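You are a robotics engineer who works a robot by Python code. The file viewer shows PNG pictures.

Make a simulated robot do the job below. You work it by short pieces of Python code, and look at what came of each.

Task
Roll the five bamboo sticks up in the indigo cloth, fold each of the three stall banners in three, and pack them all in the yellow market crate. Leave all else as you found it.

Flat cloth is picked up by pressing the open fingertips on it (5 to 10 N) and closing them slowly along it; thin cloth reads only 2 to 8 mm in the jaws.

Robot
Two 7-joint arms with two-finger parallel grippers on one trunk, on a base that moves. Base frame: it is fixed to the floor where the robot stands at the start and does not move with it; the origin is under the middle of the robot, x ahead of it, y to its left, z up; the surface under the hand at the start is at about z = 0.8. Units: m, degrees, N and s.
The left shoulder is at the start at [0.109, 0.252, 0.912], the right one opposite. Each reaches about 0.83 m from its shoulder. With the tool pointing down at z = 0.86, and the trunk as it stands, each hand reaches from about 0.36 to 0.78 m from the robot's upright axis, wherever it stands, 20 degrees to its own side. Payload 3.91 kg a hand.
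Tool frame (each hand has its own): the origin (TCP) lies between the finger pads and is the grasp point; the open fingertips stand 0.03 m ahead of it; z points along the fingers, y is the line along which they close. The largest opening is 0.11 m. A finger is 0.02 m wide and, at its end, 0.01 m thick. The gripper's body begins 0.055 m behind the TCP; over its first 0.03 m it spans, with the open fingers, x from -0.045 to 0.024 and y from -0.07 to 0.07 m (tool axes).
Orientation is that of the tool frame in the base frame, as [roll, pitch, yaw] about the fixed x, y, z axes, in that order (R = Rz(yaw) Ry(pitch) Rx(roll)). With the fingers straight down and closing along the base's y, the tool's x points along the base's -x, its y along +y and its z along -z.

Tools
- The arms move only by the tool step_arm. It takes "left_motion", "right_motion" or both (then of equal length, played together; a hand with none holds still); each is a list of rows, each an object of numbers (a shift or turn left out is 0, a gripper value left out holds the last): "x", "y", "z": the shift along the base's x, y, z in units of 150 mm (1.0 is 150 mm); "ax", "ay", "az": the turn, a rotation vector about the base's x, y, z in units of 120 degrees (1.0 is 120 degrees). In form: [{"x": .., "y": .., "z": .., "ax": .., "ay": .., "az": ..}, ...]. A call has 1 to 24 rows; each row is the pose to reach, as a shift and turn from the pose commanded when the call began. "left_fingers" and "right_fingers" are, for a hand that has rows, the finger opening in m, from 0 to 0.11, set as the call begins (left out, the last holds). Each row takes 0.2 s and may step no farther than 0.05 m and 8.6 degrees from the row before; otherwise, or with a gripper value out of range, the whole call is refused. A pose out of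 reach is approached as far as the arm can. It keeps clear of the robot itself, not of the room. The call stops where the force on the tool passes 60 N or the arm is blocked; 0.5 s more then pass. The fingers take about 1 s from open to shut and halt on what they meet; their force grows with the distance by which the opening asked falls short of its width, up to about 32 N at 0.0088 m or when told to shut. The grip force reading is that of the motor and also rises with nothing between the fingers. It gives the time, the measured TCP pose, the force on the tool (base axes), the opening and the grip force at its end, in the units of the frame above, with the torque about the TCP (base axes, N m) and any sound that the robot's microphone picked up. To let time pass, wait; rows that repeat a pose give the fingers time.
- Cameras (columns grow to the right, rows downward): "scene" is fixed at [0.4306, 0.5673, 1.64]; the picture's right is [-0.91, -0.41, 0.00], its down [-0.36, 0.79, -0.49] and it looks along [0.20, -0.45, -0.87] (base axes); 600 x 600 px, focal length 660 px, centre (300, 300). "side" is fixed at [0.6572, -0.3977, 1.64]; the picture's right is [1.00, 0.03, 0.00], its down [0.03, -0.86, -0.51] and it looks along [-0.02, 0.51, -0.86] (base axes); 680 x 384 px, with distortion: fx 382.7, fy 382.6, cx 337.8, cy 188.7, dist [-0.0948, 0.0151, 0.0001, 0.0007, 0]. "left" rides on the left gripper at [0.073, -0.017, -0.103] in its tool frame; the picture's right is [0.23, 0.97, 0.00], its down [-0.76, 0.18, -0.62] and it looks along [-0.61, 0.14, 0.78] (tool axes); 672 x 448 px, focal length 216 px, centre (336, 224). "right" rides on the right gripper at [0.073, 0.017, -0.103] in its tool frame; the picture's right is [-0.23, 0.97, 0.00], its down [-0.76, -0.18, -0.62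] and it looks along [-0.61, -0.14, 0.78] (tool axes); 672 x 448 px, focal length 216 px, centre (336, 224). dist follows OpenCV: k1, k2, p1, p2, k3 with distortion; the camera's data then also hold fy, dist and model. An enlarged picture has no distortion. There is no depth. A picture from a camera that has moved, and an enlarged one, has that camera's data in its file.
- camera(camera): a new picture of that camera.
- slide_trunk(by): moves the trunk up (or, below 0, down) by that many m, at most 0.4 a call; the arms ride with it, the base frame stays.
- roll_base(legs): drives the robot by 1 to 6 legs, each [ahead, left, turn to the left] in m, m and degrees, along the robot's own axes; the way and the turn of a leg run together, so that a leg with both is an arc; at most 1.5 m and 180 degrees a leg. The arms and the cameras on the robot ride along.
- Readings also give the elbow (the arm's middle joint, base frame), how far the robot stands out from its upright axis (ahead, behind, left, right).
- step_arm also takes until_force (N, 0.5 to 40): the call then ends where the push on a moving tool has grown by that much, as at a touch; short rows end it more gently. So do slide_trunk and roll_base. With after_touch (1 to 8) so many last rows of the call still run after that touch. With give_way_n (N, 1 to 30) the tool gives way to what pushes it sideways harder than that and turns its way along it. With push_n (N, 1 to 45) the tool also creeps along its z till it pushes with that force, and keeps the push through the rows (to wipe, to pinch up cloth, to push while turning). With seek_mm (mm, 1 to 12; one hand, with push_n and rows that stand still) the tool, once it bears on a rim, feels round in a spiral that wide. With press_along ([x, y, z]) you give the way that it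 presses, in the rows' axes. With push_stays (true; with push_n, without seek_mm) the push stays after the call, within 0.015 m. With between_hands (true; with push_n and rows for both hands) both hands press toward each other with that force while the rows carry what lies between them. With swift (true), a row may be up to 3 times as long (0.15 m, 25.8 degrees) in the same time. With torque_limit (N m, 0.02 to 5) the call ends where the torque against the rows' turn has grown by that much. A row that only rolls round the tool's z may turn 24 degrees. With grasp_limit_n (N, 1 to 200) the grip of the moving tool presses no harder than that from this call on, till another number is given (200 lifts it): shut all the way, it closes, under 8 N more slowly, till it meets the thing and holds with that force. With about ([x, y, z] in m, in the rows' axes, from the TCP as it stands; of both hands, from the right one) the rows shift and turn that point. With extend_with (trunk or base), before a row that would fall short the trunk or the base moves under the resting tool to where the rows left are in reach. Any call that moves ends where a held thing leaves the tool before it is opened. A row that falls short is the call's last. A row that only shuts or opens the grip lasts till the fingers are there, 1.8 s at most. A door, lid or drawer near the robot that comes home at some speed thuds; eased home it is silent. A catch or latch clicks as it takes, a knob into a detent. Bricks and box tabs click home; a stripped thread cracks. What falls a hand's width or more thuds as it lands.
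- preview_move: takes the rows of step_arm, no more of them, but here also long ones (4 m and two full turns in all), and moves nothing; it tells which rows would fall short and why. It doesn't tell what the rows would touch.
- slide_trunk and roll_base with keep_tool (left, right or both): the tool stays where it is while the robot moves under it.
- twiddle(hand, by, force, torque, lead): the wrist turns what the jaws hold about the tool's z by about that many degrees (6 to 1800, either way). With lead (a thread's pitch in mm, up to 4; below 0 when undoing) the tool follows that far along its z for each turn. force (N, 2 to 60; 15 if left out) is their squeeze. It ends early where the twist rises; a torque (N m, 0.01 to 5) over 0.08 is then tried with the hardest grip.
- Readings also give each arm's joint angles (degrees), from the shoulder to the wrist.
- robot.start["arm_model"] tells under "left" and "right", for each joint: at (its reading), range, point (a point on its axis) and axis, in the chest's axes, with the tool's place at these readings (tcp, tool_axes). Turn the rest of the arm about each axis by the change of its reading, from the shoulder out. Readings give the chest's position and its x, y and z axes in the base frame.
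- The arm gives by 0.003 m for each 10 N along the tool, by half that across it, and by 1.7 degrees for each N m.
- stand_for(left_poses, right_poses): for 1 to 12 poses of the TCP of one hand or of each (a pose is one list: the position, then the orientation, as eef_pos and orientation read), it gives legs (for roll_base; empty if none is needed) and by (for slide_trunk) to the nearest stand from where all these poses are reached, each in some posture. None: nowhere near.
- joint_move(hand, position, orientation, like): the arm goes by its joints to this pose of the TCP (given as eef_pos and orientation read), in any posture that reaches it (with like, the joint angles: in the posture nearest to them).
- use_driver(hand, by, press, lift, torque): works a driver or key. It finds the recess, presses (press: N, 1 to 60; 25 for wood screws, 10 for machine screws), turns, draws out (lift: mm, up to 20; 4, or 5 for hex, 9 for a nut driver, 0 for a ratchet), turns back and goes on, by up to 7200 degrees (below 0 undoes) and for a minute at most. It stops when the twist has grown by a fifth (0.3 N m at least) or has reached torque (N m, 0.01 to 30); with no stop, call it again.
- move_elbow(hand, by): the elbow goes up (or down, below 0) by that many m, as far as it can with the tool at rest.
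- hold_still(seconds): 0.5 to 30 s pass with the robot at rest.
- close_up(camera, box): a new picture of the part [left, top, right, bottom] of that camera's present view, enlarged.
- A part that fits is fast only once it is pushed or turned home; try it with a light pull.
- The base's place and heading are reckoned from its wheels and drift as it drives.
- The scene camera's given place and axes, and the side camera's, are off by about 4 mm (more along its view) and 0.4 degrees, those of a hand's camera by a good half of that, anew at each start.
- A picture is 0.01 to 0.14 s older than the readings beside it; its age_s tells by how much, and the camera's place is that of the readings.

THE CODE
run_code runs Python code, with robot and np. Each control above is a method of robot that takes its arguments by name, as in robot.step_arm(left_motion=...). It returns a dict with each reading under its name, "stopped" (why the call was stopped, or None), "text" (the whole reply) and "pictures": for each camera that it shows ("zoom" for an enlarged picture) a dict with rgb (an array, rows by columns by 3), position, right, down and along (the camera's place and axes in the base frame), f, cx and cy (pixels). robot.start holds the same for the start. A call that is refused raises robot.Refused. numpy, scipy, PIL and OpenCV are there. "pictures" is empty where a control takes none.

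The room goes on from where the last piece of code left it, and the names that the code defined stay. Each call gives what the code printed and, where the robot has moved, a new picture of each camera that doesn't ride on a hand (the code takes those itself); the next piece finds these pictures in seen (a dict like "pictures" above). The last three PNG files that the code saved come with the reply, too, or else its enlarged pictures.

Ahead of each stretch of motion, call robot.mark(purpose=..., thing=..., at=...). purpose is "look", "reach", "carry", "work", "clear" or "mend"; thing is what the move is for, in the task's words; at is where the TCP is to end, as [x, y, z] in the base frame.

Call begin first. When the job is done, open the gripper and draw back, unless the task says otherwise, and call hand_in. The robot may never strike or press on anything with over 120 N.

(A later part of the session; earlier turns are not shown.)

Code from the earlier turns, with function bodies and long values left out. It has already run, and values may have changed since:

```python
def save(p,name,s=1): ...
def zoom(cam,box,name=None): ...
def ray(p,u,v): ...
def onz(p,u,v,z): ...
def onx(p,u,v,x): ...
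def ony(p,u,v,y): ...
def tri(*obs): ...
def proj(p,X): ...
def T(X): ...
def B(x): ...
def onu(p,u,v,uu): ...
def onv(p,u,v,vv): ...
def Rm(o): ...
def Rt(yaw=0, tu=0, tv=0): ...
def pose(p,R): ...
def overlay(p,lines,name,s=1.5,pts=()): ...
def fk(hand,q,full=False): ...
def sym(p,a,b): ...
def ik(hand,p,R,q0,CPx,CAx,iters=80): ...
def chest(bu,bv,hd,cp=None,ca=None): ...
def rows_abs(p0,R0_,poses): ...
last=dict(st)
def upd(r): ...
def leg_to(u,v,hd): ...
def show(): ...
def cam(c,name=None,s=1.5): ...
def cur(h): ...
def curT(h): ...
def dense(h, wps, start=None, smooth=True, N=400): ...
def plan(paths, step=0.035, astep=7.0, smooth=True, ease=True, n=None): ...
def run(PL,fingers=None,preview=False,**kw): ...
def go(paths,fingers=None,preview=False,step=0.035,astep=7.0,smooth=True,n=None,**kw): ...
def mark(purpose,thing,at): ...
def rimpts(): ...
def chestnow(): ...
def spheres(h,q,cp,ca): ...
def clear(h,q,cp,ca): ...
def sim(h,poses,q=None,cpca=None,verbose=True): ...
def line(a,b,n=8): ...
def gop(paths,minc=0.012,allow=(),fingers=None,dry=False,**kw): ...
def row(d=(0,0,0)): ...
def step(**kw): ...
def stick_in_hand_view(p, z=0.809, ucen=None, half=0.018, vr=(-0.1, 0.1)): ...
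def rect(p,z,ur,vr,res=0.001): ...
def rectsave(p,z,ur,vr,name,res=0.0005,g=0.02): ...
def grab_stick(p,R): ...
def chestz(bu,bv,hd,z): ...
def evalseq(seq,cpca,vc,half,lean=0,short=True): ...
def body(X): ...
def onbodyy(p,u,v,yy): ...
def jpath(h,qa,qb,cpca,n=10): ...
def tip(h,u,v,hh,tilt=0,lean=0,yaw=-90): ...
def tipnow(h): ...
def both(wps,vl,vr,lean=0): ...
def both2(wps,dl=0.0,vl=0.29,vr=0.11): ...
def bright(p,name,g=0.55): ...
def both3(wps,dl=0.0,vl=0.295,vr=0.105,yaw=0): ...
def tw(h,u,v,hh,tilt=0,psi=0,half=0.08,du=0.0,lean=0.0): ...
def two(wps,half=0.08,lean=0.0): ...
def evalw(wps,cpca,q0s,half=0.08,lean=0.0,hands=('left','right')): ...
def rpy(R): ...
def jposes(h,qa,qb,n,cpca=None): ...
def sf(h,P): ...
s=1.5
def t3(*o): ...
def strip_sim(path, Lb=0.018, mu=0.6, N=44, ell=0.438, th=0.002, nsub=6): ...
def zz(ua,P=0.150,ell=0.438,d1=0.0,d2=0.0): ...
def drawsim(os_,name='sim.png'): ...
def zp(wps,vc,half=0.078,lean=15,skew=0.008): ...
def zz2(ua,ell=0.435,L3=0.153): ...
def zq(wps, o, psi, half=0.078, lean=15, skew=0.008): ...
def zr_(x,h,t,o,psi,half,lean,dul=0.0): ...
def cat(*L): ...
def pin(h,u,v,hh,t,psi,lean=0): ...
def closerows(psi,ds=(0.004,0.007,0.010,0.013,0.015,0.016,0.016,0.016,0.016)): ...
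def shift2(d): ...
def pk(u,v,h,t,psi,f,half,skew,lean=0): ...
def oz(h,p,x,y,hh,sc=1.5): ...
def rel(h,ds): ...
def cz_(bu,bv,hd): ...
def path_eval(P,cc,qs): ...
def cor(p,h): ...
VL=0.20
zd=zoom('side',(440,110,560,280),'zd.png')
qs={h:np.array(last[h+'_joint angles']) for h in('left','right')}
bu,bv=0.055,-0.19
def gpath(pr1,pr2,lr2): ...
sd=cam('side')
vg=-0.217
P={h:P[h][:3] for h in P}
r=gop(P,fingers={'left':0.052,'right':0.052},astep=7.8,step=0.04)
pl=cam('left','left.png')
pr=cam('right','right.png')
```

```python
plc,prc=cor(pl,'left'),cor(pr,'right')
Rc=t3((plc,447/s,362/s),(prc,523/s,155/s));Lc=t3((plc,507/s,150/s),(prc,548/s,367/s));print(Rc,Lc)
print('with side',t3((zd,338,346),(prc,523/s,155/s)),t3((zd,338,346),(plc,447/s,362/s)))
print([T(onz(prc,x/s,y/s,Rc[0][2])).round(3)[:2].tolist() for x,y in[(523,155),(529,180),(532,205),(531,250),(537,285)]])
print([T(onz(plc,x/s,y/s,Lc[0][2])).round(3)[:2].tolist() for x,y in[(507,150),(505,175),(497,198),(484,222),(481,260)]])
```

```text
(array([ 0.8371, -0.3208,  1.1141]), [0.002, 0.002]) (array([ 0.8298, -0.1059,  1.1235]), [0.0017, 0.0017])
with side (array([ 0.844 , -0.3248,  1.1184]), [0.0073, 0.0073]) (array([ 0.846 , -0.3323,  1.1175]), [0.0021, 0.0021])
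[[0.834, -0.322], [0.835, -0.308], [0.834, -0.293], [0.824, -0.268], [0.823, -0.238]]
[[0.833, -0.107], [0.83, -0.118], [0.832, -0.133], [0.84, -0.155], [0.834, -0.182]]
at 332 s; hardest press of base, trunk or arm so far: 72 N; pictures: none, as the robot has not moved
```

```python
vg=-0.2135
G={'left':[tw('left',0.838,vg,0.3465,130,lean=15,half=0.079)],'right':[tw('right',0.842,vg,0.342,130,lean=15,half=0.079)]}
mark('reach','green stall banner',G['right'][0][0])
r=gop(G,step=0.025)
r=step(left_motion=[row()],right_motion=[row()],left_fingers=0.0,right_fingers=0.0,grasp_limit_n=24)
show()
zl=zoom('left',(260,130,420,280),'zl.png'); zr=zoom('right',(260,130,420,280),'zr.png')
for e in[(0.565,-0.195,0.52,68,0),(0.56,-0.195,0.52,62,0),(0.555,-0.195,0.52,56,0)]:
    W=two([(0.74,vg,0.37,110,0),(0.635,vg+0.005,0.465,84,0),e],half=0.078,lean=15)
    print(e);r=gop(W,step=0.03,astep=6.5,dry=True)
```

```text
sim left err 0.0 lim 36 j 2 q [103.  13. -88.  56. -77. -52.  47.] elbow [0.438 0.107 1.061] {'crate': (0.051, 'fore'), 'table': (0.122, 'wrist'), 'wall': (0.213, 'cam'), 'banner': (0.057, 'cam'), 'rail': (0.263, 'cam')}
 sim right err 0.0 lim 43 j 2 q [101.  20. -84.  61. -81. -50.  49.] elbow [ 0.432 -0.528  1.053] {'crate': (0.052, 'wrist'), 'table': (0.127, 'wrist'), 'wall': (0.213, 'cam'), 'banner': (0.076, 'cam'), 'rail': (0.266, 'cam')}
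preview 5 every row is in reach
left joints allow a turn about the tool's z of: [230.0, -120.0]
right joints allow a turn about the tool's z of: [120.0, -220.0]
hardest press of base, trunk or arm so far: 72 N
stops so far: 1
left tcp [ 0.8199 -0.1264  1.128 ] z [ 0.74 -0.25  0.62] y [-0.64 -0.01  0.77] w 0.0018 gf 32.3 F [3.1 0.1 1.9] 
    elbow [0.438 0.108 1.062] q [102.9, 13.2, -88.4, 56.1, -76.3, -52.1, 46.8]
right tcp [ 0.8201 -0.3009  1.127 ] z [0.74 0.26 0.62] y [ 0.64 -0.   -0.77] w 0.0021 gf 23.7 F [-0.1  0.1 -0.2] 
    elbow [ 0.431 -0.529  1.051] q [100.2, 20.0, -83.3, 60.9, -81.1, -49.2, 48.3]
base [ 0.0561 -0.1925] 0.5 chest [ 0.1001 -0.1936  1.148 ] t 335.5 stopped None
(0.565, -0.195, 0.52, 68, 0)
 sim left err 0.0001 lim 22 j 6 q [136.  31. -60. 118.  59. -93. -20.] elbow [0.391 0.212 1.254] {'crate': (0.088, 'fore'), 'table': (0.162, 'wrist'), 'wall': (0.234, 'cam'), 'banner': (0.072, 'cam'), 'rail': (0.264, 'cam')}
 sim right err 0.0002 lim 20 j 4 q [138.  33. -60. 118.  61. -93. -19.] elbow [ 0.389 -0.602  1.259] {'crate': (0.086, 'wrist'), 'table': (0.162, 'wrist'), 'wall': (0.234, 'cam'), 'banner': (0.089, 'cam'), 'rail': (0.267, 'cam')}
preview 13 every row is in reach
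(0.56, -0.195, 0.52, 62, 0)
 sim left err 0.0001 lim 20 j 6 q [138.  30. -59. 114.  66. -95. -20.] elbow [0.39  0.205 1.262] {'crate': (0.088, 'wrist'), 'table': (0.162, 'wrist'), 'wall': (0.233, 'cam'), 'banner': (0.071, 'cam'), 'rail': (0.264, 'cam')}
 sim right err 0.0001 lim 20 j 6 q [139.  32. -59. 114.  67. -95. -20.] elbow [ 0.388 -0.597  1.268] {'crate': (0.086, 'wrist'), 'table': (0.162, 'wrist'), 'wall': (0.233, 'cam'), 'banner': (0.088, 'cam'), 'rail': (0.267, 'cam')}
preview 14 right hand would fall short: row 14 (row 14: the arm would meet the robot's body; short by 0.007 m and 2.0 degrees; the last pose is in reach with the trunk moved by 0.05 m; with extend_with the robot looks for a place from which the rows are in reach)
(0.555, -0.195, 0.52, 56, 0)
 sim left err 0.0001 lim 17 j 6 q [139.  29. -58. 110.  71. -98. -21.] elbow [0.391 0.198 1.269] {'crate': (0.088, 'wrist'), 'table': (0.162, 'wrist'), 'wall': (0.233, 'cam'), 'banner': (0.071, 'cam'), 'rail': (0.264, 'cam')}
 sim right err 0.0001 lim 18 j 6 q [141.  30. -59. 110.  73. -97. -20.] elbow [ 0.388 -0.59   1.275] {'crate': (0.086, 'wrist'), 'table': (0.162, 'wrist'), 'wall': (0.233, 'cam'), 'banner': (0.088, 'cam'), 'rail': (0.267, 'cam')}
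preview 15 right hand would fall short: row 15 (row 15: the arm would meet the robot's body; short by 0.011 m and 3.0 degrees; the last pose is in reach with the trunk moved by 0.05 m; with extend_with the robot looks for a place from which the rows are in reach)
at 336 s; hardest press of base, trunk or arm so far: 72 N; pictures: scene, side, zl.png, zr.png
```

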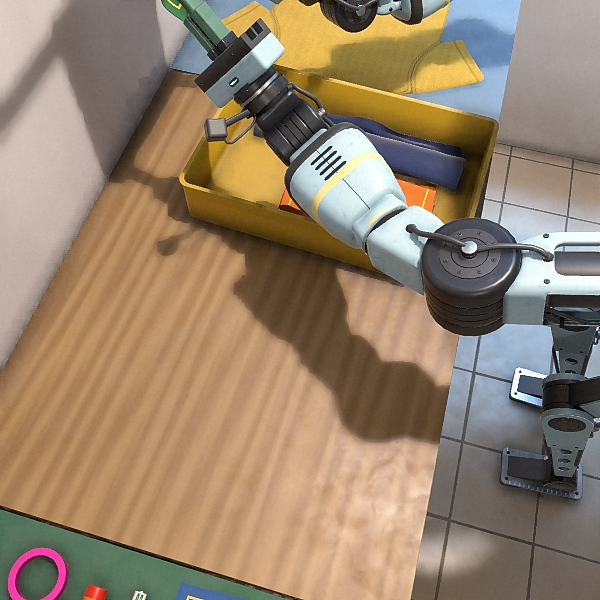

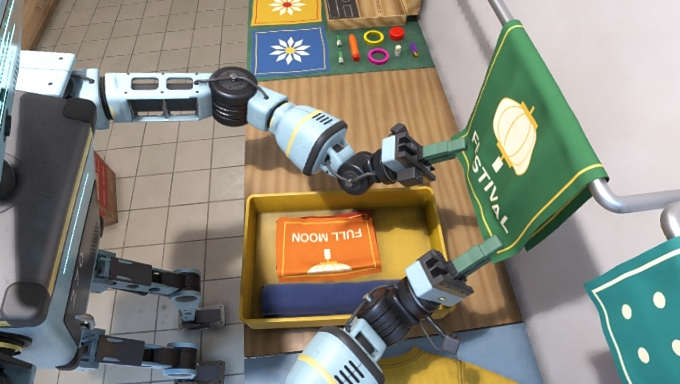

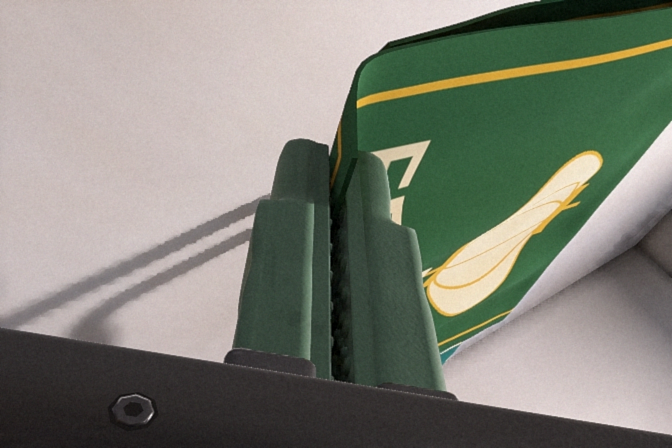

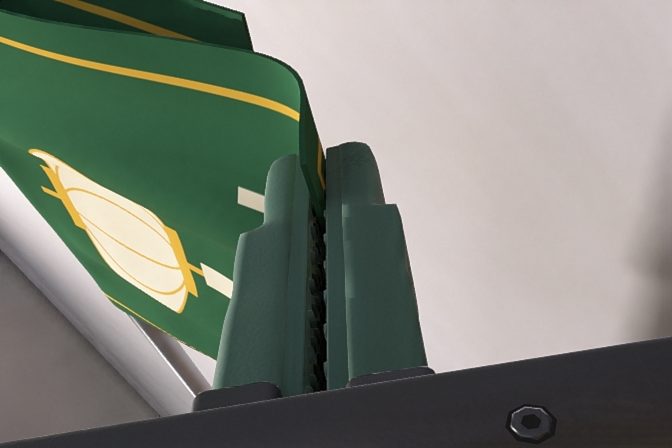

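```python
W=two([(0.74,vg,0.37,110,0),(0.635,vg+0.005,0.465,84,0),(0.566,-0.195,0.519,69,0)],half=0.078,lean=15)
mark('carry','green stall banner off the rail',W['right'][-1][0])
r=gop(W,step=0.03,astep=6.5)
show()
pl=cam('left','left.png');pr=cam('right','right.png')
```

```text
sim left err 0.0001 lim 23 j 6 q [136.  32. -60. 118.  58. -92. -20.] elbow [0.391 0.213 1.252] {'crate': (0.088, 'fore'), 'table': (0.162, 'wrist'), 'wall': (0.234, 'cam'), 'banner': (0.072, 'cam'), 'rail': (0.264, 'cam')}
 sim right err 0.0002 lim 20 j 4 q [137.  33. -61. 119.  59. -92. -19.] elbow [ 0.389 -0.604  1.257] {'crate': (0.086, 'wrist'), 'table': (0.162, 'wrist'), 'wall': (0.234, 'cam'), 'banner': (0.089, 'cam'), 'rail': (0.267, 'cam')}
preview 13 every row is in reach
left joints allow a turn about the tool's z of: [160.0, -210.0]
right joints allow a turn about the tool's z of: [210.0, -160.0]
hardest press of base, trunk or arm so far: 72 N
stops so far: 1
left tcp [ 0.543  -0.11    1.3283] z [ 0.9  -0.26 -0.35] y [0.36 0.   0.93] w 0.0018 gf 32.1 F [2.3 0.6 1. ] 
    elbow [0.384 0.217 1.262] q [138.3, 32.8, -63.2, 118.5, 59.1, -90.0, -17.9]
right tcp [ 0.5389 -0.2809  1.3321] z [ 0.9   0.25 -0.34] y [-0.35 -0.   -0.94] w 0.0021 gf 24.7 F [0. 0. 0.] 
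    elbow [ 0.382 -0.608  1.267] q [139.7, 34.1, -63.6, 119.4, 60.1, -90.6, -17.6]
base [ 0.0561 -0.1925] 0.5 chest [ 0.1001 -0.1934  1.1487] t 338.7 stopped None
at 340 s; hardest press of base, trunk or arm so far: 72 N; pictures: scene, side, left.png, right.png
```

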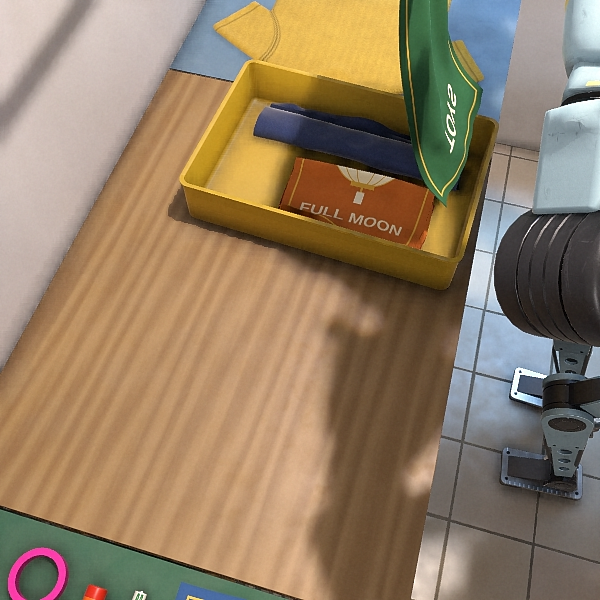

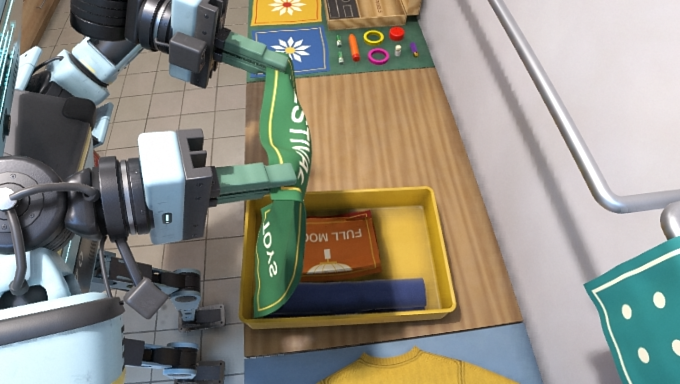

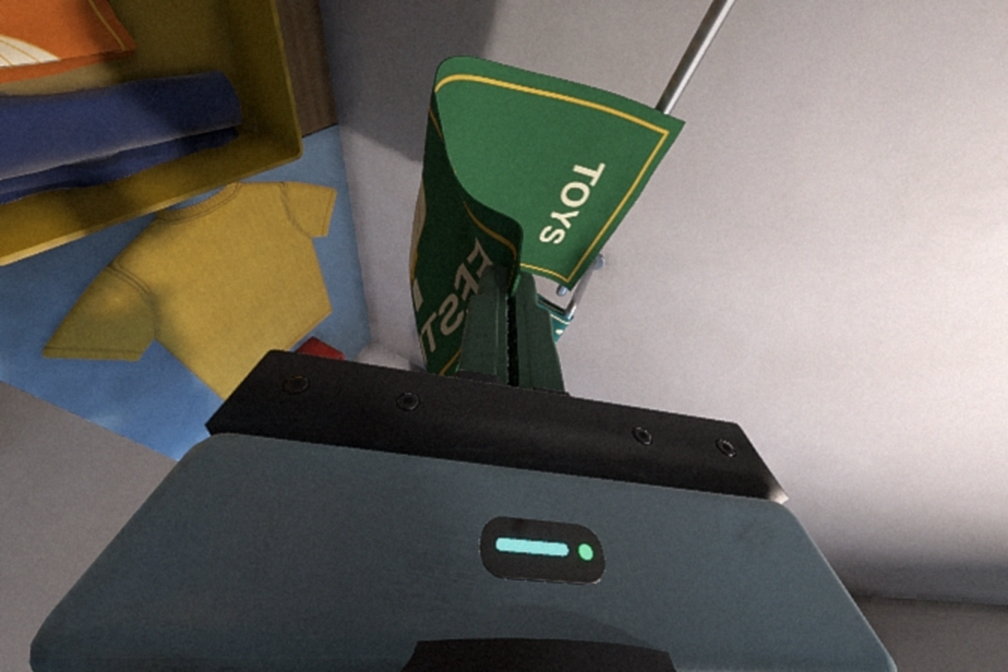

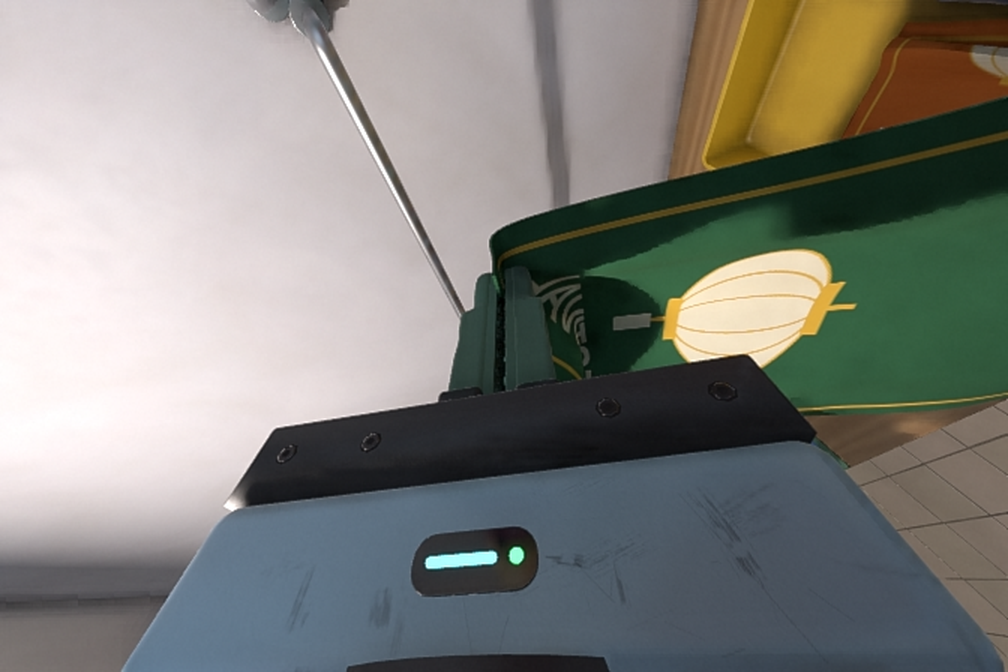

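```python
A=zp([(0.785,0.457,55)],VL,skew=0.0)
mark('carry','green stall banner to the folding place',A['right'][-1][0])
r=upd(robot.roll_base(legs=[leg_to(0.07,0.125,0)]));print(r['stopped']);show()
r=gop(A,n=11,dry=True)
assert 'every row' in r['text']
r=run(plan(A,n=11,ease=False))
r=upd(robot.hold_still(seconds=1.5))
show()
zd=zoom('side',(330,60,450,180),'zd.png');zr=zoom('right',(470,0,672,170),'zr.png');zl=zoom('left',(0,0,240,200),'zl.png')
```

```text
None
left tcp [0.5567 0.1974 1.3289] z [ 0.9  -0.27 -0.34] y [0.36 0.   0.93] w 0.0018 gf 31.9 F [2.3 0.6 1.3] 
    elbow [0.4   0.525 1.261] q [138.2, 32.8, -63.2, 118.5, 59.0, -89.8, -18.0]
right tcp [0.5517 0.0261 1.3325] z [ 0.91  0.25 -0.34] y [-0.35 -0.   -0.94] w 0.0021 gf 24.1 F [-0.   0.4 -0.1] 
    elbow [ 0.393 -0.301  1.266] q [139.7, 34.1, -63.7, 119.4, 59.9, -90.5, -17.6]
base [0.0658 0.1145] 0.0 chest [0.1132 0.1164 1.1487] t 342.9 stopped None
 sim left err 0.0 lim 27 j 6 q [129.  31. -66.  76.  67. -71. -52.] elbow [0.422 0.513 1.216] {'crate': (0.503, 'upper'), 'table': (0.339, 'upper'), 'wall': (0.292, 'cam'), 'banner': (0.119, 'cam'), 'rail': (0.138, 'cam')}
 sim right err 0.0 lim 26 j 6 q [133.   9. -71.  64.  61. -72. -41.] elbow [ 0.447 -0.158  1.245] {'crate': (0.282, 'upper'), 'table': (0.35, 'upper'), 'wall': (0.296, 'cam'), 'banner': (0.123, 'cam'), 'rail': (0.141, 'cam')}
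preview 11 every row is in reach
left joints allow a turn about the tool's z of: [120.0, -270.0]
right joints allow a turn about the tool's z of: [240.0, -130.0]
hardest press of base, trunk or arm so far: 72 N
stops so far: 1
left tcp [0.7657 0.284  1.2732] z [ 0.79 -0.26 -0.55] y [ 0.57 -0.    0.82] w 0.0018 gf 31.8 F [1.9 0.5 0.9] 
    elbow [0.423 0.512 1.214] q [128.6, 30.4, -65.7, 76.4, 66.7, -71.8, -52.1]
right tcp [0.7616 0.1126 1.2767] z [ 0.79  0.26 -0.55] y [-0.57  0.01 -0.82] w 0.0021 gf 24.2 F [-0.2  0.1 -0.2] 
    elbow [ 0.449 -0.159  1.242] q [132.7, 8.5, -70.3, 64.5, 59.9, -72.1, -40.3]
base [0.0658 0.1141] 0.0 chest [0.1137 0.1151 1.1481] t 347.6 stopped None
at 349 s; hardest press of base, trunk or arm so far: 72 N; pictures: scene, side, zd.png, zr.png, zl.png
```

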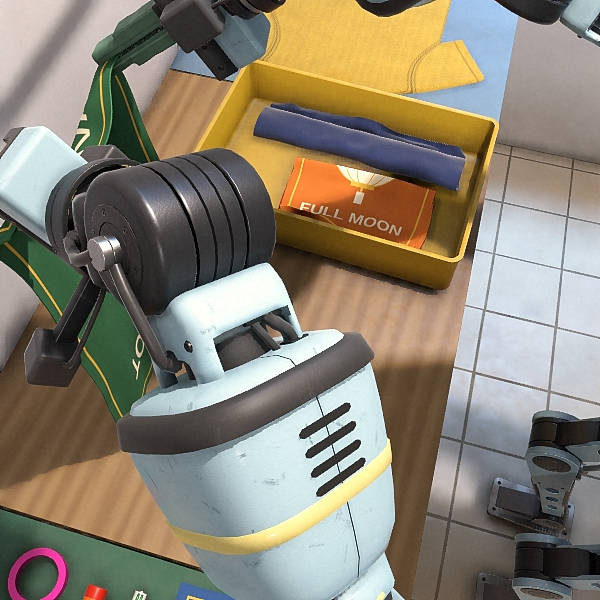

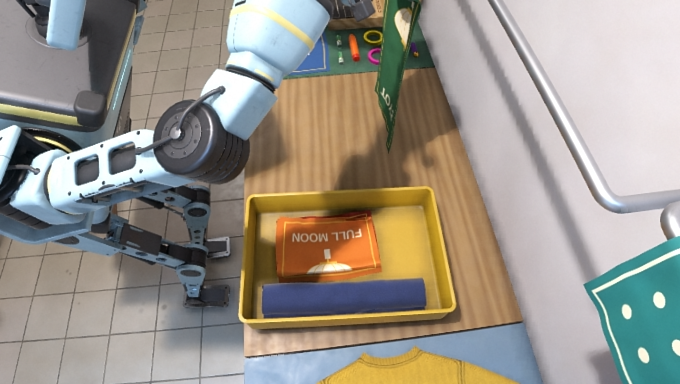

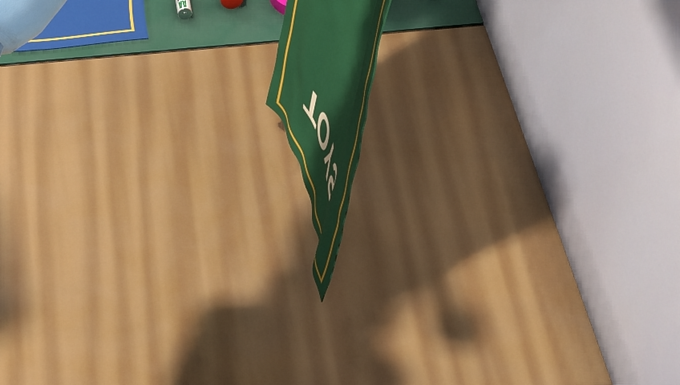

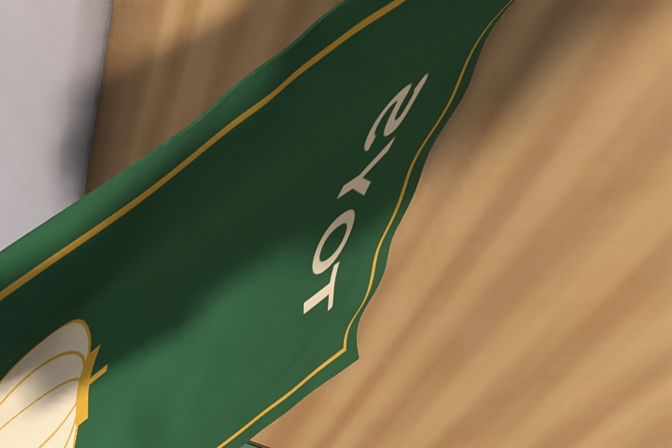

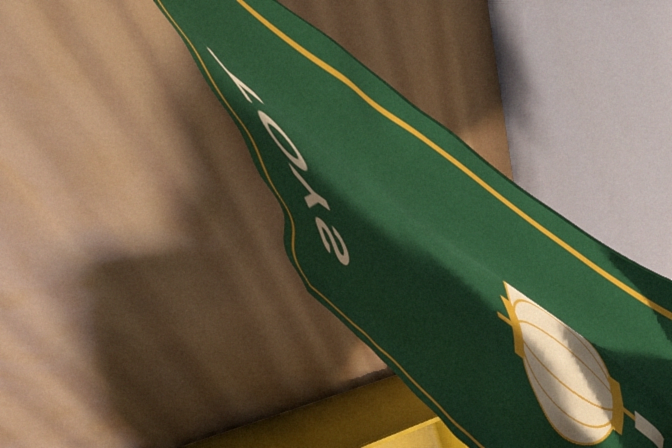

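```python
print(t3((zd,322,302),(zl,306,290)),t3((zd,266,102),(zr,358,359)))
SKW=0.0
Z1=[(0.755,0.429,53),(0.715,0.411,50),(0.645,0.401,44),(0.60,0.373,36),(0.525,0.294,24)]
A=zp(Z1,VL,skew=SKW)
mark('work','green stall banner, first fold',A['right'][-1][0])
r=gop(A,step=0.018)
show()
zd=zoom('side',(270,80,400,190),'zd.png');rectsave(zd,0.803,(0.48,0.76),(0.02,0.38),'r1.png',res=0.0005);pl=cam('left','left.png')
```

```text
(array([0.7876, 0.0868, 0.8258]), [0.0047, 0.0047]) (array([0.7653, 0.3205, 0.824 ]), [0.006, 0.006])
 sim left err 0.0002 lim 18 j 4 q [120.  51. -64. 126.  90. -91. -18.] elbow [0.363 0.607 1.165] {'crate': (0.493, 'wrist'), 'table': (0.297, 'elbow'), 'wall': (0.299, 'cam'), 'banner': (0.126, 'cam'), 'rail': (0.146, 'cam')}
 sim right err 0.0002 lim 19 j 6 q [122.  20. -67. 114.  80. -96.  -1.] elbow [ 0.452 -0.223  1.18 ] {'crate': (0.234, 'elbow'), 'table': (0.31, 'elbow'), 'wall': (0.303, 'cam'), 'banner': (0.13, 'cam'), 'rail': (0.15, 'cam')}
preview 18 every row is in reach
left joints allow a turn about the tool's z of: [150.0, -190.0]
right joints allow a turn about the tool's z of: [180.0, -170.0]
hardest press of base, trunk or arm so far: 72 N
stops so far: 1
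left tcp [0.5174 0.286  1.1194] z [ 0.39 -0.26 -0.88] y [0.91 0.   0.4 ] w 0.0018 gf 32.2 F [0.9 0.4 0.8] 
    elbow [0.362 0.607 1.167] q [120.1, 50.8, -64.4, 125.7, 89.7, -90.9, -17.7]
right tcp [0.5136 0.1143 1.1237] z [ 0.39  0.26 -0.88] y [-0.92 -0.01 -0.4 ] w 0.0021 gf 24.4 F [-0.2  0.1  0.2] 
    elbow [ 0.451 -0.225  1.183] q [122.3, 19.9, -68.0, 114.2, 80.5, -95.6, -1.3]
base [0.0658 0.1141] 0.0 chest [0.1136 0.1152 1.1483] t 352.9 stopped None
at 354 s; hardest press of base, trunk or arm so far: 72 N; pictures: scene, side, zd.png, r1.png, left.png
```

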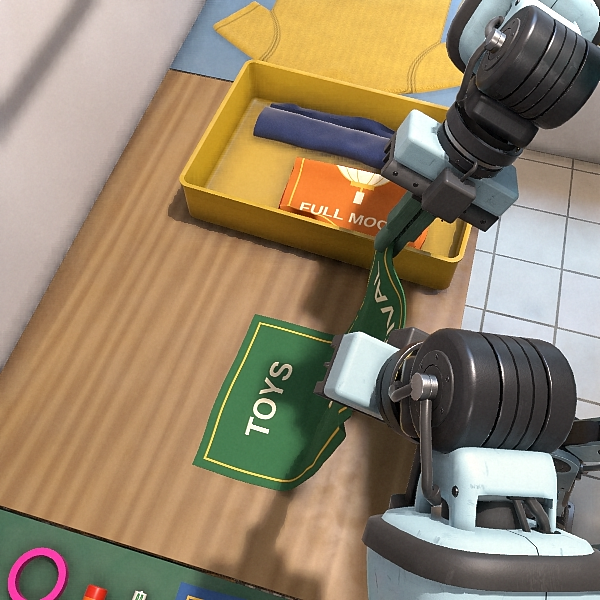

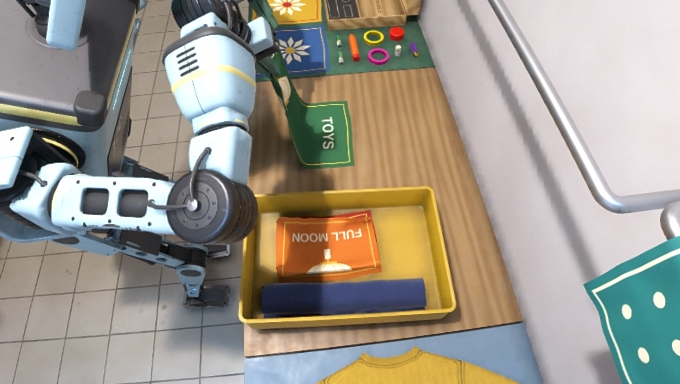

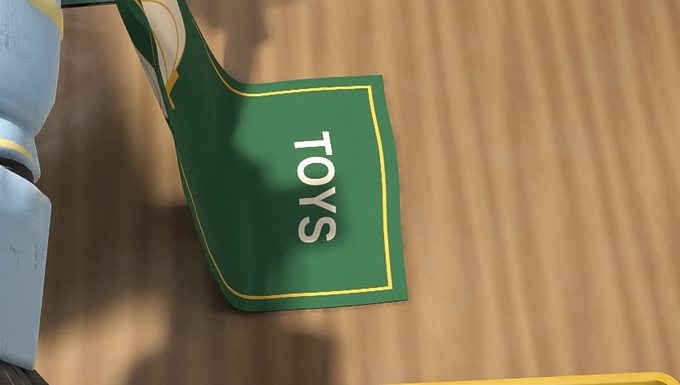

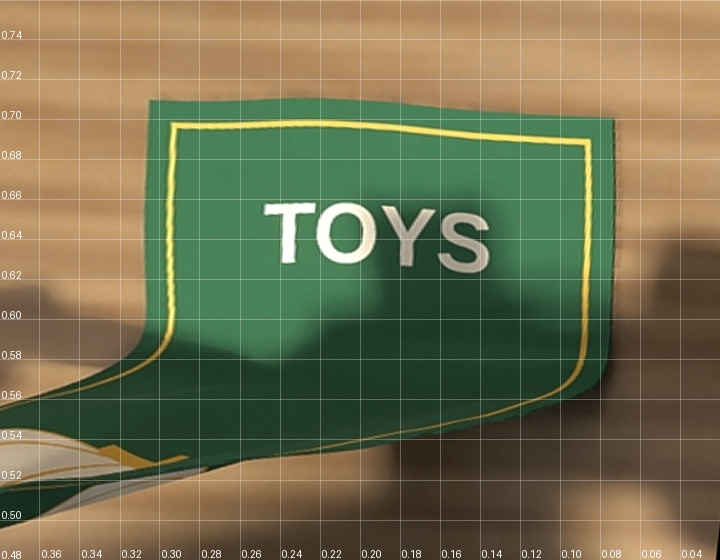

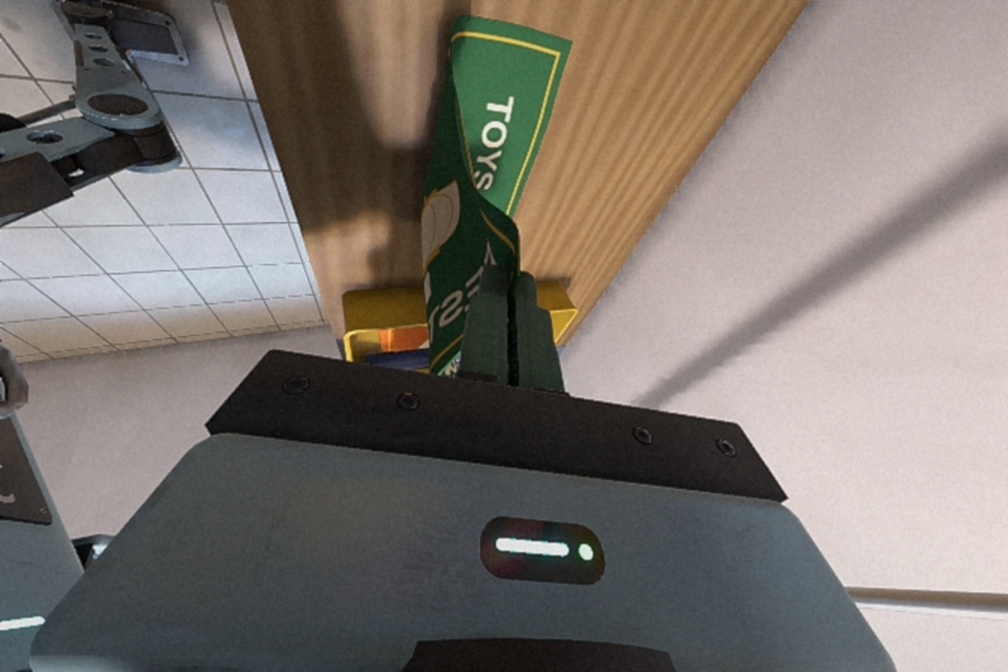

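```python
O=(0.701,0.196);PSI=-1.5
A=zq([(-0.172,0.283,23),(-0.157,0.274,23),(-0.124,0.270,25),(-0.091,0.239,28),(-0.046,0.194,32)],O,PSI,skew=SKW)
mark('work','green stall banner, first fold',A['right'][-1][0])
r=gop(A,step=0.017)
show()
zd=zoom('side',(270,80,400,190),'zd.png');rectsave(zd,0.803,(0.48,0.76),(0.02,0.38),'r1.png',res=0.0005);pl=cam('left','left.png')
```

```text
sim left err 0.0002 lim 19 j 4 q [108.  46. -73. 109.  68. -73. -33.] elbow [0.382 0.586 1.109] {'crate': (0.418, 'wrist'), 'table': (0.24, 'elbow'), 'wall': (0.389, 'cam'), 'banner': (0.218, 'cam'), 'rail': (0.282, 'wrist')}
 sim right err 0.0001 lim 19 j 6 q [112.  20. -79. 100.  60. -79. -14.] elbow [ 0.453 -0.226  1.122] {'crate': (0.177, 'elbow'), 'table': (0.252, 'elbow'), 'wall': (0.403, 'cam'), 'banner': (0.231, 'cam'), 'rail': (0.289, 'wrist')}
preview 12 every row is in reach
left joints allow a turn about the tool's z of: [140.0, -240.0]
right joints allow a turn about the tool's z of: [230.0, -170.0]
hardest press of base, trunk or arm so far: 72 N
stops so far: 1
left tcp [0.6461 0.2833 1.0183] z [ 0.51 -0.27 -0.82] y [ 0.85 -0.02  0.53] w 0.0018 gf 31.9 F [1.2 0.4 0.6] 
    elbow [0.382 0.586 1.108] q [107.3, 45.8, -72.3, 109.0, 68.0, -73.3, -33.2]
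right tcp [0.6377 0.1114 1.0228] z [ 0.52  0.24 -0.82] y [-0.85  0.03 -0.53] w 0.0021 gf 24.3 F [-0.2  0.   0. ] 
    elbow [ 0.452 -0.226  1.124] q [112.6, 20.4, -78.7, 100.3, 59.6, -79.6, -13.3]
base [0.0658 0.1141] 0.0 chest [0.1135 0.1152 1.1486] t 356.5 stopped None
at 357 s; hardest press of base, trunk or arm so far: 72 N; pictures: scene, side, zd.png, r1.png, left.png
```

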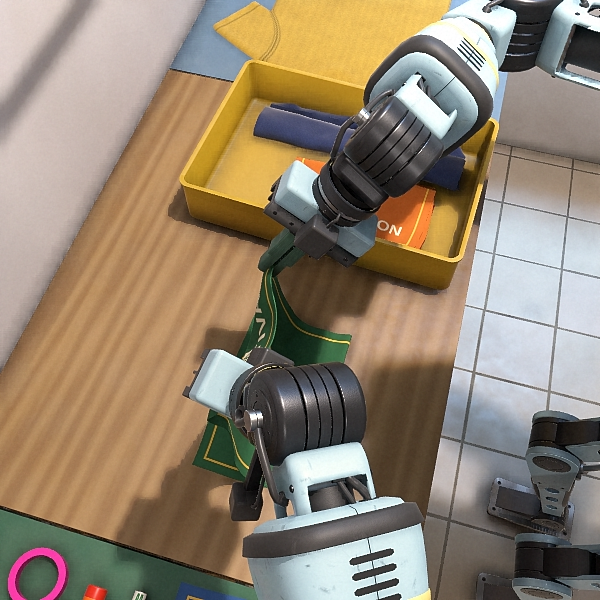

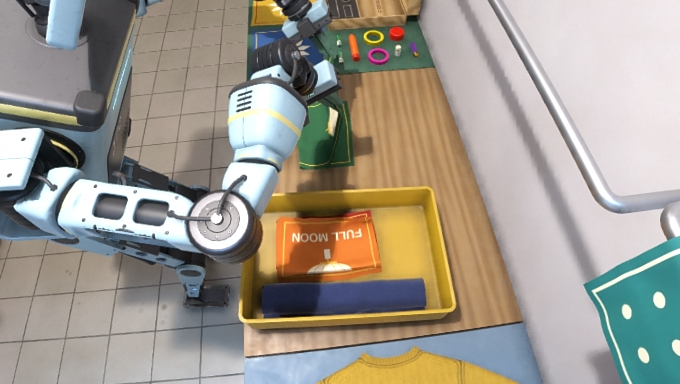

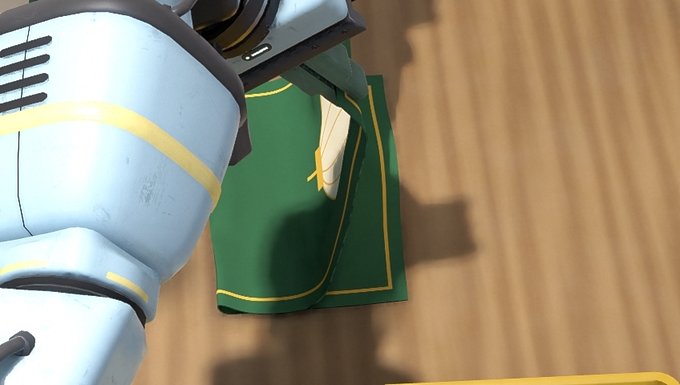

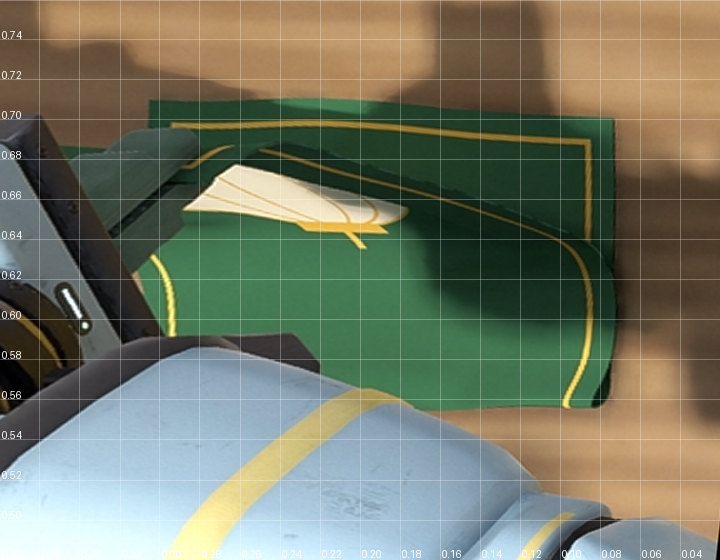

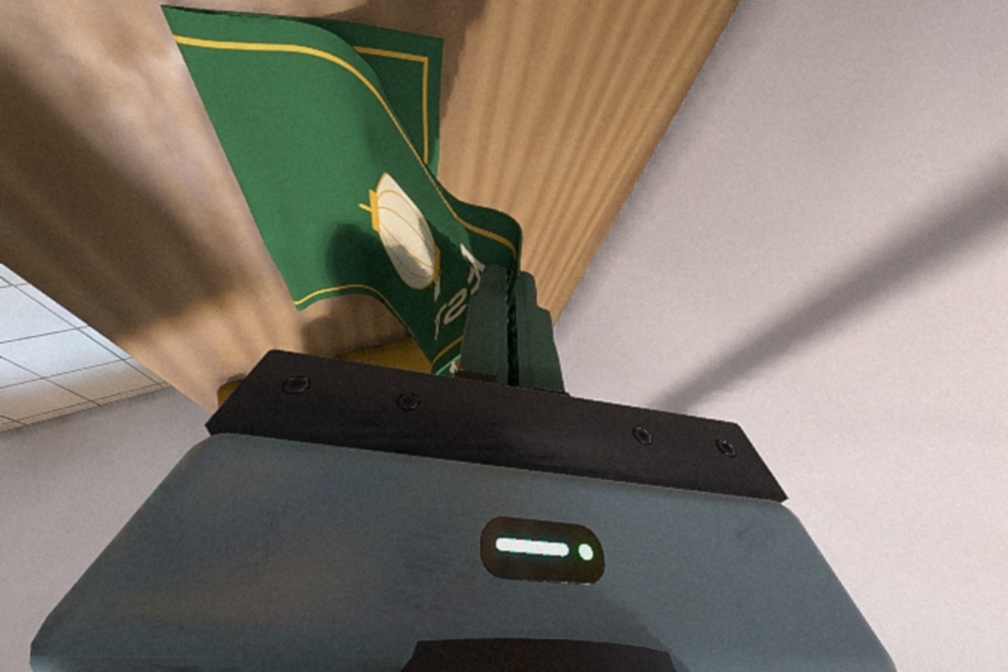

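```python
print(oz('left',pl,162,6,0.007),oz('left',pl,443,39,0.002),oz('left',pl,297,309,0.007))
A=zq([(0.004,0.143,30),(0.020,0.123,28),(0.004,0.114,28),(-0.029,0.110,30),(-0.066,0.079,33,0.4),(-0.124,0.020,38,0.9)],O,PSI,skew=SKW)
mark('work','green stall banner, second fold',A['right'][-1][0])
r=gop(A,step=0.016)
show()
zd=zoom('side',(270,80,400,190),'zd.png');rectsave(zd,0.806,(0.48,0.76),(0.02,0.38),'r1.png',res=0.0005);pl=cam('left','left.png')
```

```text
[0.556, 0.315] [0.704, 0.312] [0.55, 0.085]
 sim left err 0.0002 lim 21 j 4 q [ 84.  53. -81. 123.  32. -59. -17.] elbow [0.323 0.615 1.023] {'crate': (0.329, 'wrist'), 'table': (0.074, 'cam'), 'wall': (0.321, 'wrist'), 'banner': (0.148, 'wrist'), 'rail': (0.258, 'wrist')}
 sim right err 0.0002 lim 30 j 4 q [ 94.  23. -93. 114.  27. -75.   4.] elbow [ 0.424 -0.239  1.016] {'crate': (0.034, 'cam'), 'table': (0.078, 'cam'), 'wall': (0.332, 'wrist'), 'banner': (0.159, 'wrist'), 'rail': (0.263, 'wrist')}
preview 19 every row is in reach
left joints allow a turn about the tool's z of: [210.0, -270.0]
right joints allow a turn about the tool's z of: [220.0, -240.0]
hardest press of base, trunk or arm so far: 72 N
stops so far: 1
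left tcp [0.5657 0.2851 0.8422] z [ 0.58 -0.27 -0.77] y [ 0.79 -0.02  0.61] w 0.0018 gf 31.9 F [1.3 0.5 0.8] 
    elbow [0.324 0.614 1.023] q [83.9, 52.9, -81.4, 123.1, 32.3, -59.2, -17.0]
right tcp [0.5564 0.1144 0.8466] z [ 0.6   0.24 -0.76] y [-0.79  0.02 -0.61] w 0.0021 gf 24.1 F [-0.1  0.1  0.2] 
    elbow [ 0.423 -0.239  1.015] q [93.6, 22.8, -92.7, 113.5, 27.3, -75.4, 3.7]
base [0.0658 0.1141] 0.0 chest [0.1135 0.1151 1.1487] t 360.9 stopped None
at 361 s; hardest press of base, trunk or arm so far: 72 N; pictures: scene, side, zd.png, r1.png, left.png
```

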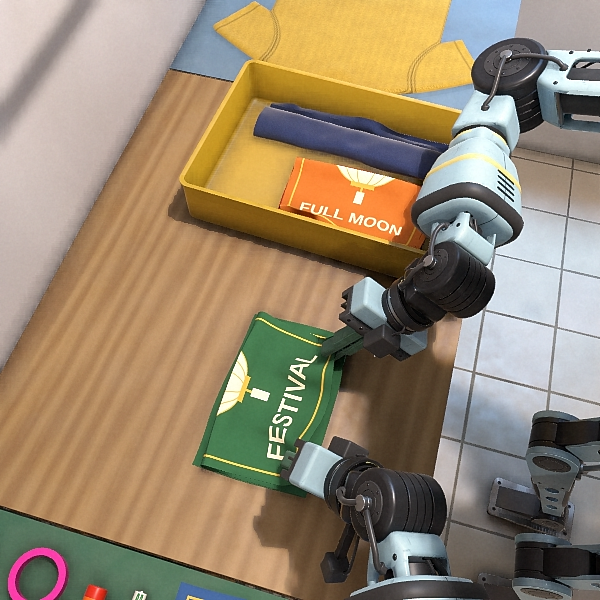

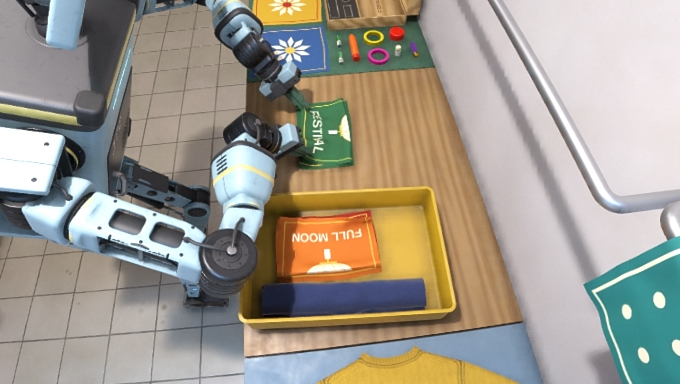

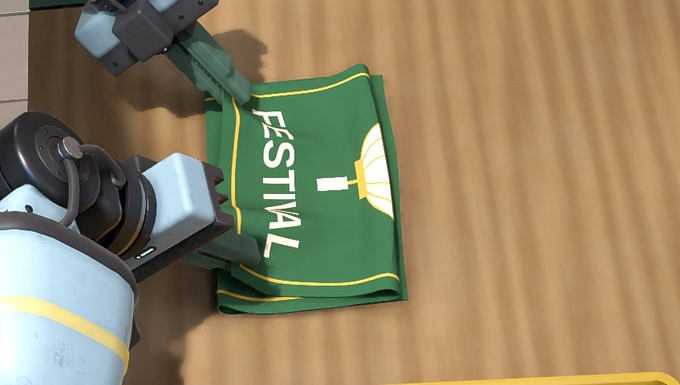

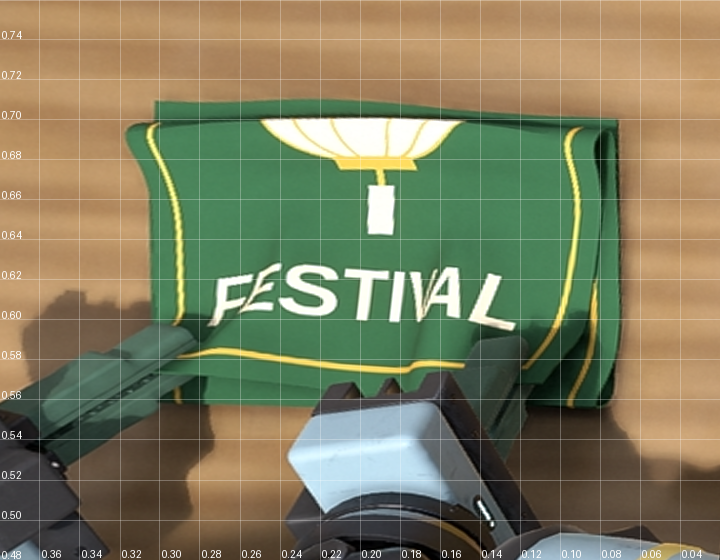

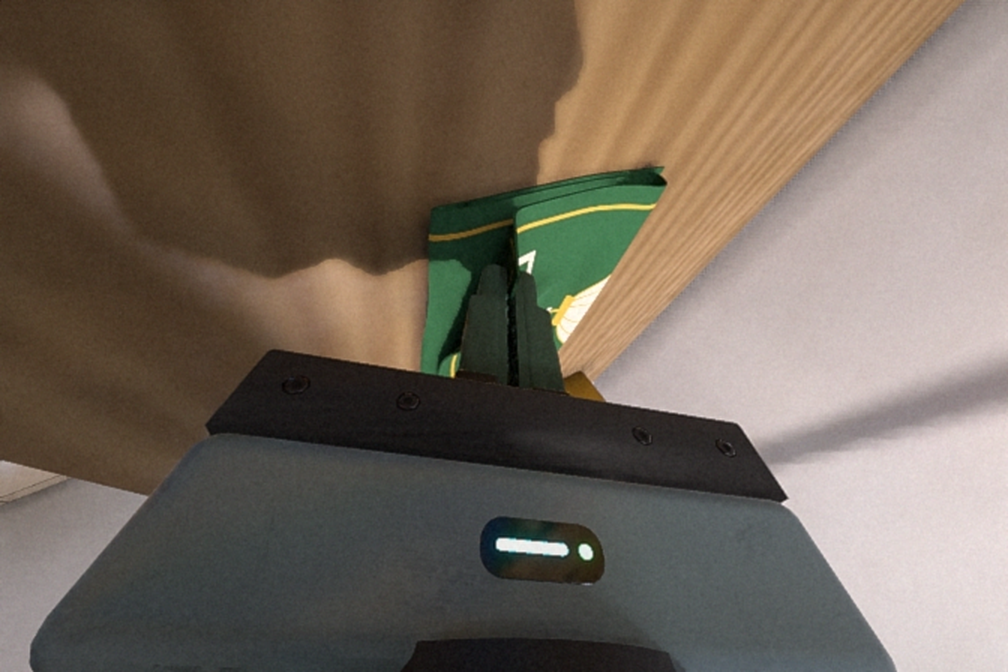

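```python
import inspect
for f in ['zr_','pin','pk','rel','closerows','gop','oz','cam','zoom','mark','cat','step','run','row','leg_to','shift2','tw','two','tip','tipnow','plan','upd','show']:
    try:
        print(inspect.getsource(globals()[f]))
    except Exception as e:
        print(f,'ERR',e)
print(O,PSI,SKW)
show(last) if 'last' in globals() else None
```

```text
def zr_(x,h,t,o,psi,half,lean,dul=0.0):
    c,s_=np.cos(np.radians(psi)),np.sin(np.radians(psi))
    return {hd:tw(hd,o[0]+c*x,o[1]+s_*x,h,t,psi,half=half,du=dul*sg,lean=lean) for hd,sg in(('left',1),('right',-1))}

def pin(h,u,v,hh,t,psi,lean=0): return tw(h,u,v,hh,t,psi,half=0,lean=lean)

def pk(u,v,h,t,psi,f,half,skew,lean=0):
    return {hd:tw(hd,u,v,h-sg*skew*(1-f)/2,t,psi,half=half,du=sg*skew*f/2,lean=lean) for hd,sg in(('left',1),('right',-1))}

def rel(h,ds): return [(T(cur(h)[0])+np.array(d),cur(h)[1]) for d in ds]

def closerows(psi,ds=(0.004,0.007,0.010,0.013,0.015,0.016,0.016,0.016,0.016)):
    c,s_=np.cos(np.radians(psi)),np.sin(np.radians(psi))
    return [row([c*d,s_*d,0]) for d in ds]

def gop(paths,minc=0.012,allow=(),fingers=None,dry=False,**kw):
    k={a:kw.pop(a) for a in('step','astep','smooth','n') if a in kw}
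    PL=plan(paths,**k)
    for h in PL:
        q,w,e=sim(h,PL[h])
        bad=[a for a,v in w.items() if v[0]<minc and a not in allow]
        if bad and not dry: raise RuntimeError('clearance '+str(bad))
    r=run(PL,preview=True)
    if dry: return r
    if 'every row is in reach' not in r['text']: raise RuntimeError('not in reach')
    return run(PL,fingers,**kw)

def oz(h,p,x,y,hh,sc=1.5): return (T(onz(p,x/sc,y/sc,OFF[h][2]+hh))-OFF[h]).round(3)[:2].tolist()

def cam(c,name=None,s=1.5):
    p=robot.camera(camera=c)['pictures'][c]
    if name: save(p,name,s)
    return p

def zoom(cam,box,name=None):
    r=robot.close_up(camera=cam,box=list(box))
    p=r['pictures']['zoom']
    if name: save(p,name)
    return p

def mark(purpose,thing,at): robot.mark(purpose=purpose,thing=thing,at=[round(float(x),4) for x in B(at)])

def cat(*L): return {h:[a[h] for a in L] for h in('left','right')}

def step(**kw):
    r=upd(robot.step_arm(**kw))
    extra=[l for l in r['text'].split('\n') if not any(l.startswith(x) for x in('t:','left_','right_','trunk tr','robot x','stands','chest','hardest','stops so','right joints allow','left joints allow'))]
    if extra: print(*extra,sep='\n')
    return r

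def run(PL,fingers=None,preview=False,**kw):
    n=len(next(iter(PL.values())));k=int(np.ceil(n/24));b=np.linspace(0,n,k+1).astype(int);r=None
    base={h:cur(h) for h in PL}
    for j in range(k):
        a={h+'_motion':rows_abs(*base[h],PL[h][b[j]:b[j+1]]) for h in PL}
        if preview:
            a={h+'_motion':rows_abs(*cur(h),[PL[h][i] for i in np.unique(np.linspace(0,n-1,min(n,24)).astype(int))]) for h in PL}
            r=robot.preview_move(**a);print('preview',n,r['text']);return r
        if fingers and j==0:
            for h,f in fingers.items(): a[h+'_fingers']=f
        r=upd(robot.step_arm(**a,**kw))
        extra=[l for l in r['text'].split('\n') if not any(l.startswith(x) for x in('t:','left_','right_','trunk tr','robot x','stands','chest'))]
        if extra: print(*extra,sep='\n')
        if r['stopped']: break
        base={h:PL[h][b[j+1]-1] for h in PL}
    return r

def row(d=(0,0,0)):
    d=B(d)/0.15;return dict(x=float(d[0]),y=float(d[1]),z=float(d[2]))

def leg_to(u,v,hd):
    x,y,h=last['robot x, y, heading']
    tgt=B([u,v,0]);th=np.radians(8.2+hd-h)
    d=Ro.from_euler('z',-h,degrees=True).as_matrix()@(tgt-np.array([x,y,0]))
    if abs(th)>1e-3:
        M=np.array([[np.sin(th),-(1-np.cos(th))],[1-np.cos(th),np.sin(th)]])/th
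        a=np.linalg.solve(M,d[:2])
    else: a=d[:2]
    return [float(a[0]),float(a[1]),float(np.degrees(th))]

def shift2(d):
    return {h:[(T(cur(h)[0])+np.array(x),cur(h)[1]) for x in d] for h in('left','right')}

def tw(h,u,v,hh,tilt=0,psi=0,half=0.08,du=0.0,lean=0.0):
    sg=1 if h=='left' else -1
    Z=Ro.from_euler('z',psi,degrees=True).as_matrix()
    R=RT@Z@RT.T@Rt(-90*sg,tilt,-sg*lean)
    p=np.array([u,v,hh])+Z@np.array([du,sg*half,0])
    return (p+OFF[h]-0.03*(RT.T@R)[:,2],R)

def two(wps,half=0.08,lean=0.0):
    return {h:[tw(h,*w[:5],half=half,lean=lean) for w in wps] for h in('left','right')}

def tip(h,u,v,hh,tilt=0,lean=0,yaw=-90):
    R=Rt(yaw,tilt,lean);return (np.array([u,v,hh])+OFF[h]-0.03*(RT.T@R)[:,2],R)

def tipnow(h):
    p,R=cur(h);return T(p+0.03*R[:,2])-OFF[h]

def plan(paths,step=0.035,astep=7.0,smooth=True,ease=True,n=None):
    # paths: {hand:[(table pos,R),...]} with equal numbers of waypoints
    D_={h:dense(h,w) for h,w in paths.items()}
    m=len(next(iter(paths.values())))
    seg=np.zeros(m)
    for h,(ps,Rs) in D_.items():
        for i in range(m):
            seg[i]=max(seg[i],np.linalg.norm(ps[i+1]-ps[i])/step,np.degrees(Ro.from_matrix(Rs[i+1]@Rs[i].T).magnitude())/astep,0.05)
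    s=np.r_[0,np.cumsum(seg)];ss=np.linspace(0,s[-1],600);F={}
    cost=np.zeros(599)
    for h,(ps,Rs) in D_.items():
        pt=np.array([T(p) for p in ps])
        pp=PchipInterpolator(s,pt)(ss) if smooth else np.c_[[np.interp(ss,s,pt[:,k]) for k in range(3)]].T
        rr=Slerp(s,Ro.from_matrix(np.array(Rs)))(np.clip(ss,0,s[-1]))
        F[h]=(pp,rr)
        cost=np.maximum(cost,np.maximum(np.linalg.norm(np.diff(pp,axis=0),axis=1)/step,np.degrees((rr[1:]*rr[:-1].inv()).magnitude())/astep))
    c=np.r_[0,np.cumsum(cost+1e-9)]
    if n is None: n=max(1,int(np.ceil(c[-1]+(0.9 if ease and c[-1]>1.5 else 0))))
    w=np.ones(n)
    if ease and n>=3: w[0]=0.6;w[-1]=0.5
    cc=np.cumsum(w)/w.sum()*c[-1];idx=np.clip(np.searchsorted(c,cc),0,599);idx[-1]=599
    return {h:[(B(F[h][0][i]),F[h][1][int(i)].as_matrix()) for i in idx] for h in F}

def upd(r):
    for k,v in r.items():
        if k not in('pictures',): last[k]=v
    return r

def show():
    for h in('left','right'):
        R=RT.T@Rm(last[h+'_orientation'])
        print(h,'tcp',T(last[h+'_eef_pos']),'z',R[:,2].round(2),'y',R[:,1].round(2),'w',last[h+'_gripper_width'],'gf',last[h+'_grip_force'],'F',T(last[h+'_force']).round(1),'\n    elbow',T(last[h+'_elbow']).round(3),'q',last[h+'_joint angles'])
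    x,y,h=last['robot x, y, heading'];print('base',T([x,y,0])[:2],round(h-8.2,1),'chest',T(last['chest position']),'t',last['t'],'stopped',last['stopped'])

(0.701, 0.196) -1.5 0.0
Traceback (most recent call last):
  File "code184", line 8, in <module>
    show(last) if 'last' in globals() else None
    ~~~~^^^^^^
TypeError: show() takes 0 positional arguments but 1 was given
at 361 s; hardest press of base, trunk or arm so far: 72 N; pictures: none, as the robot has not moved
```

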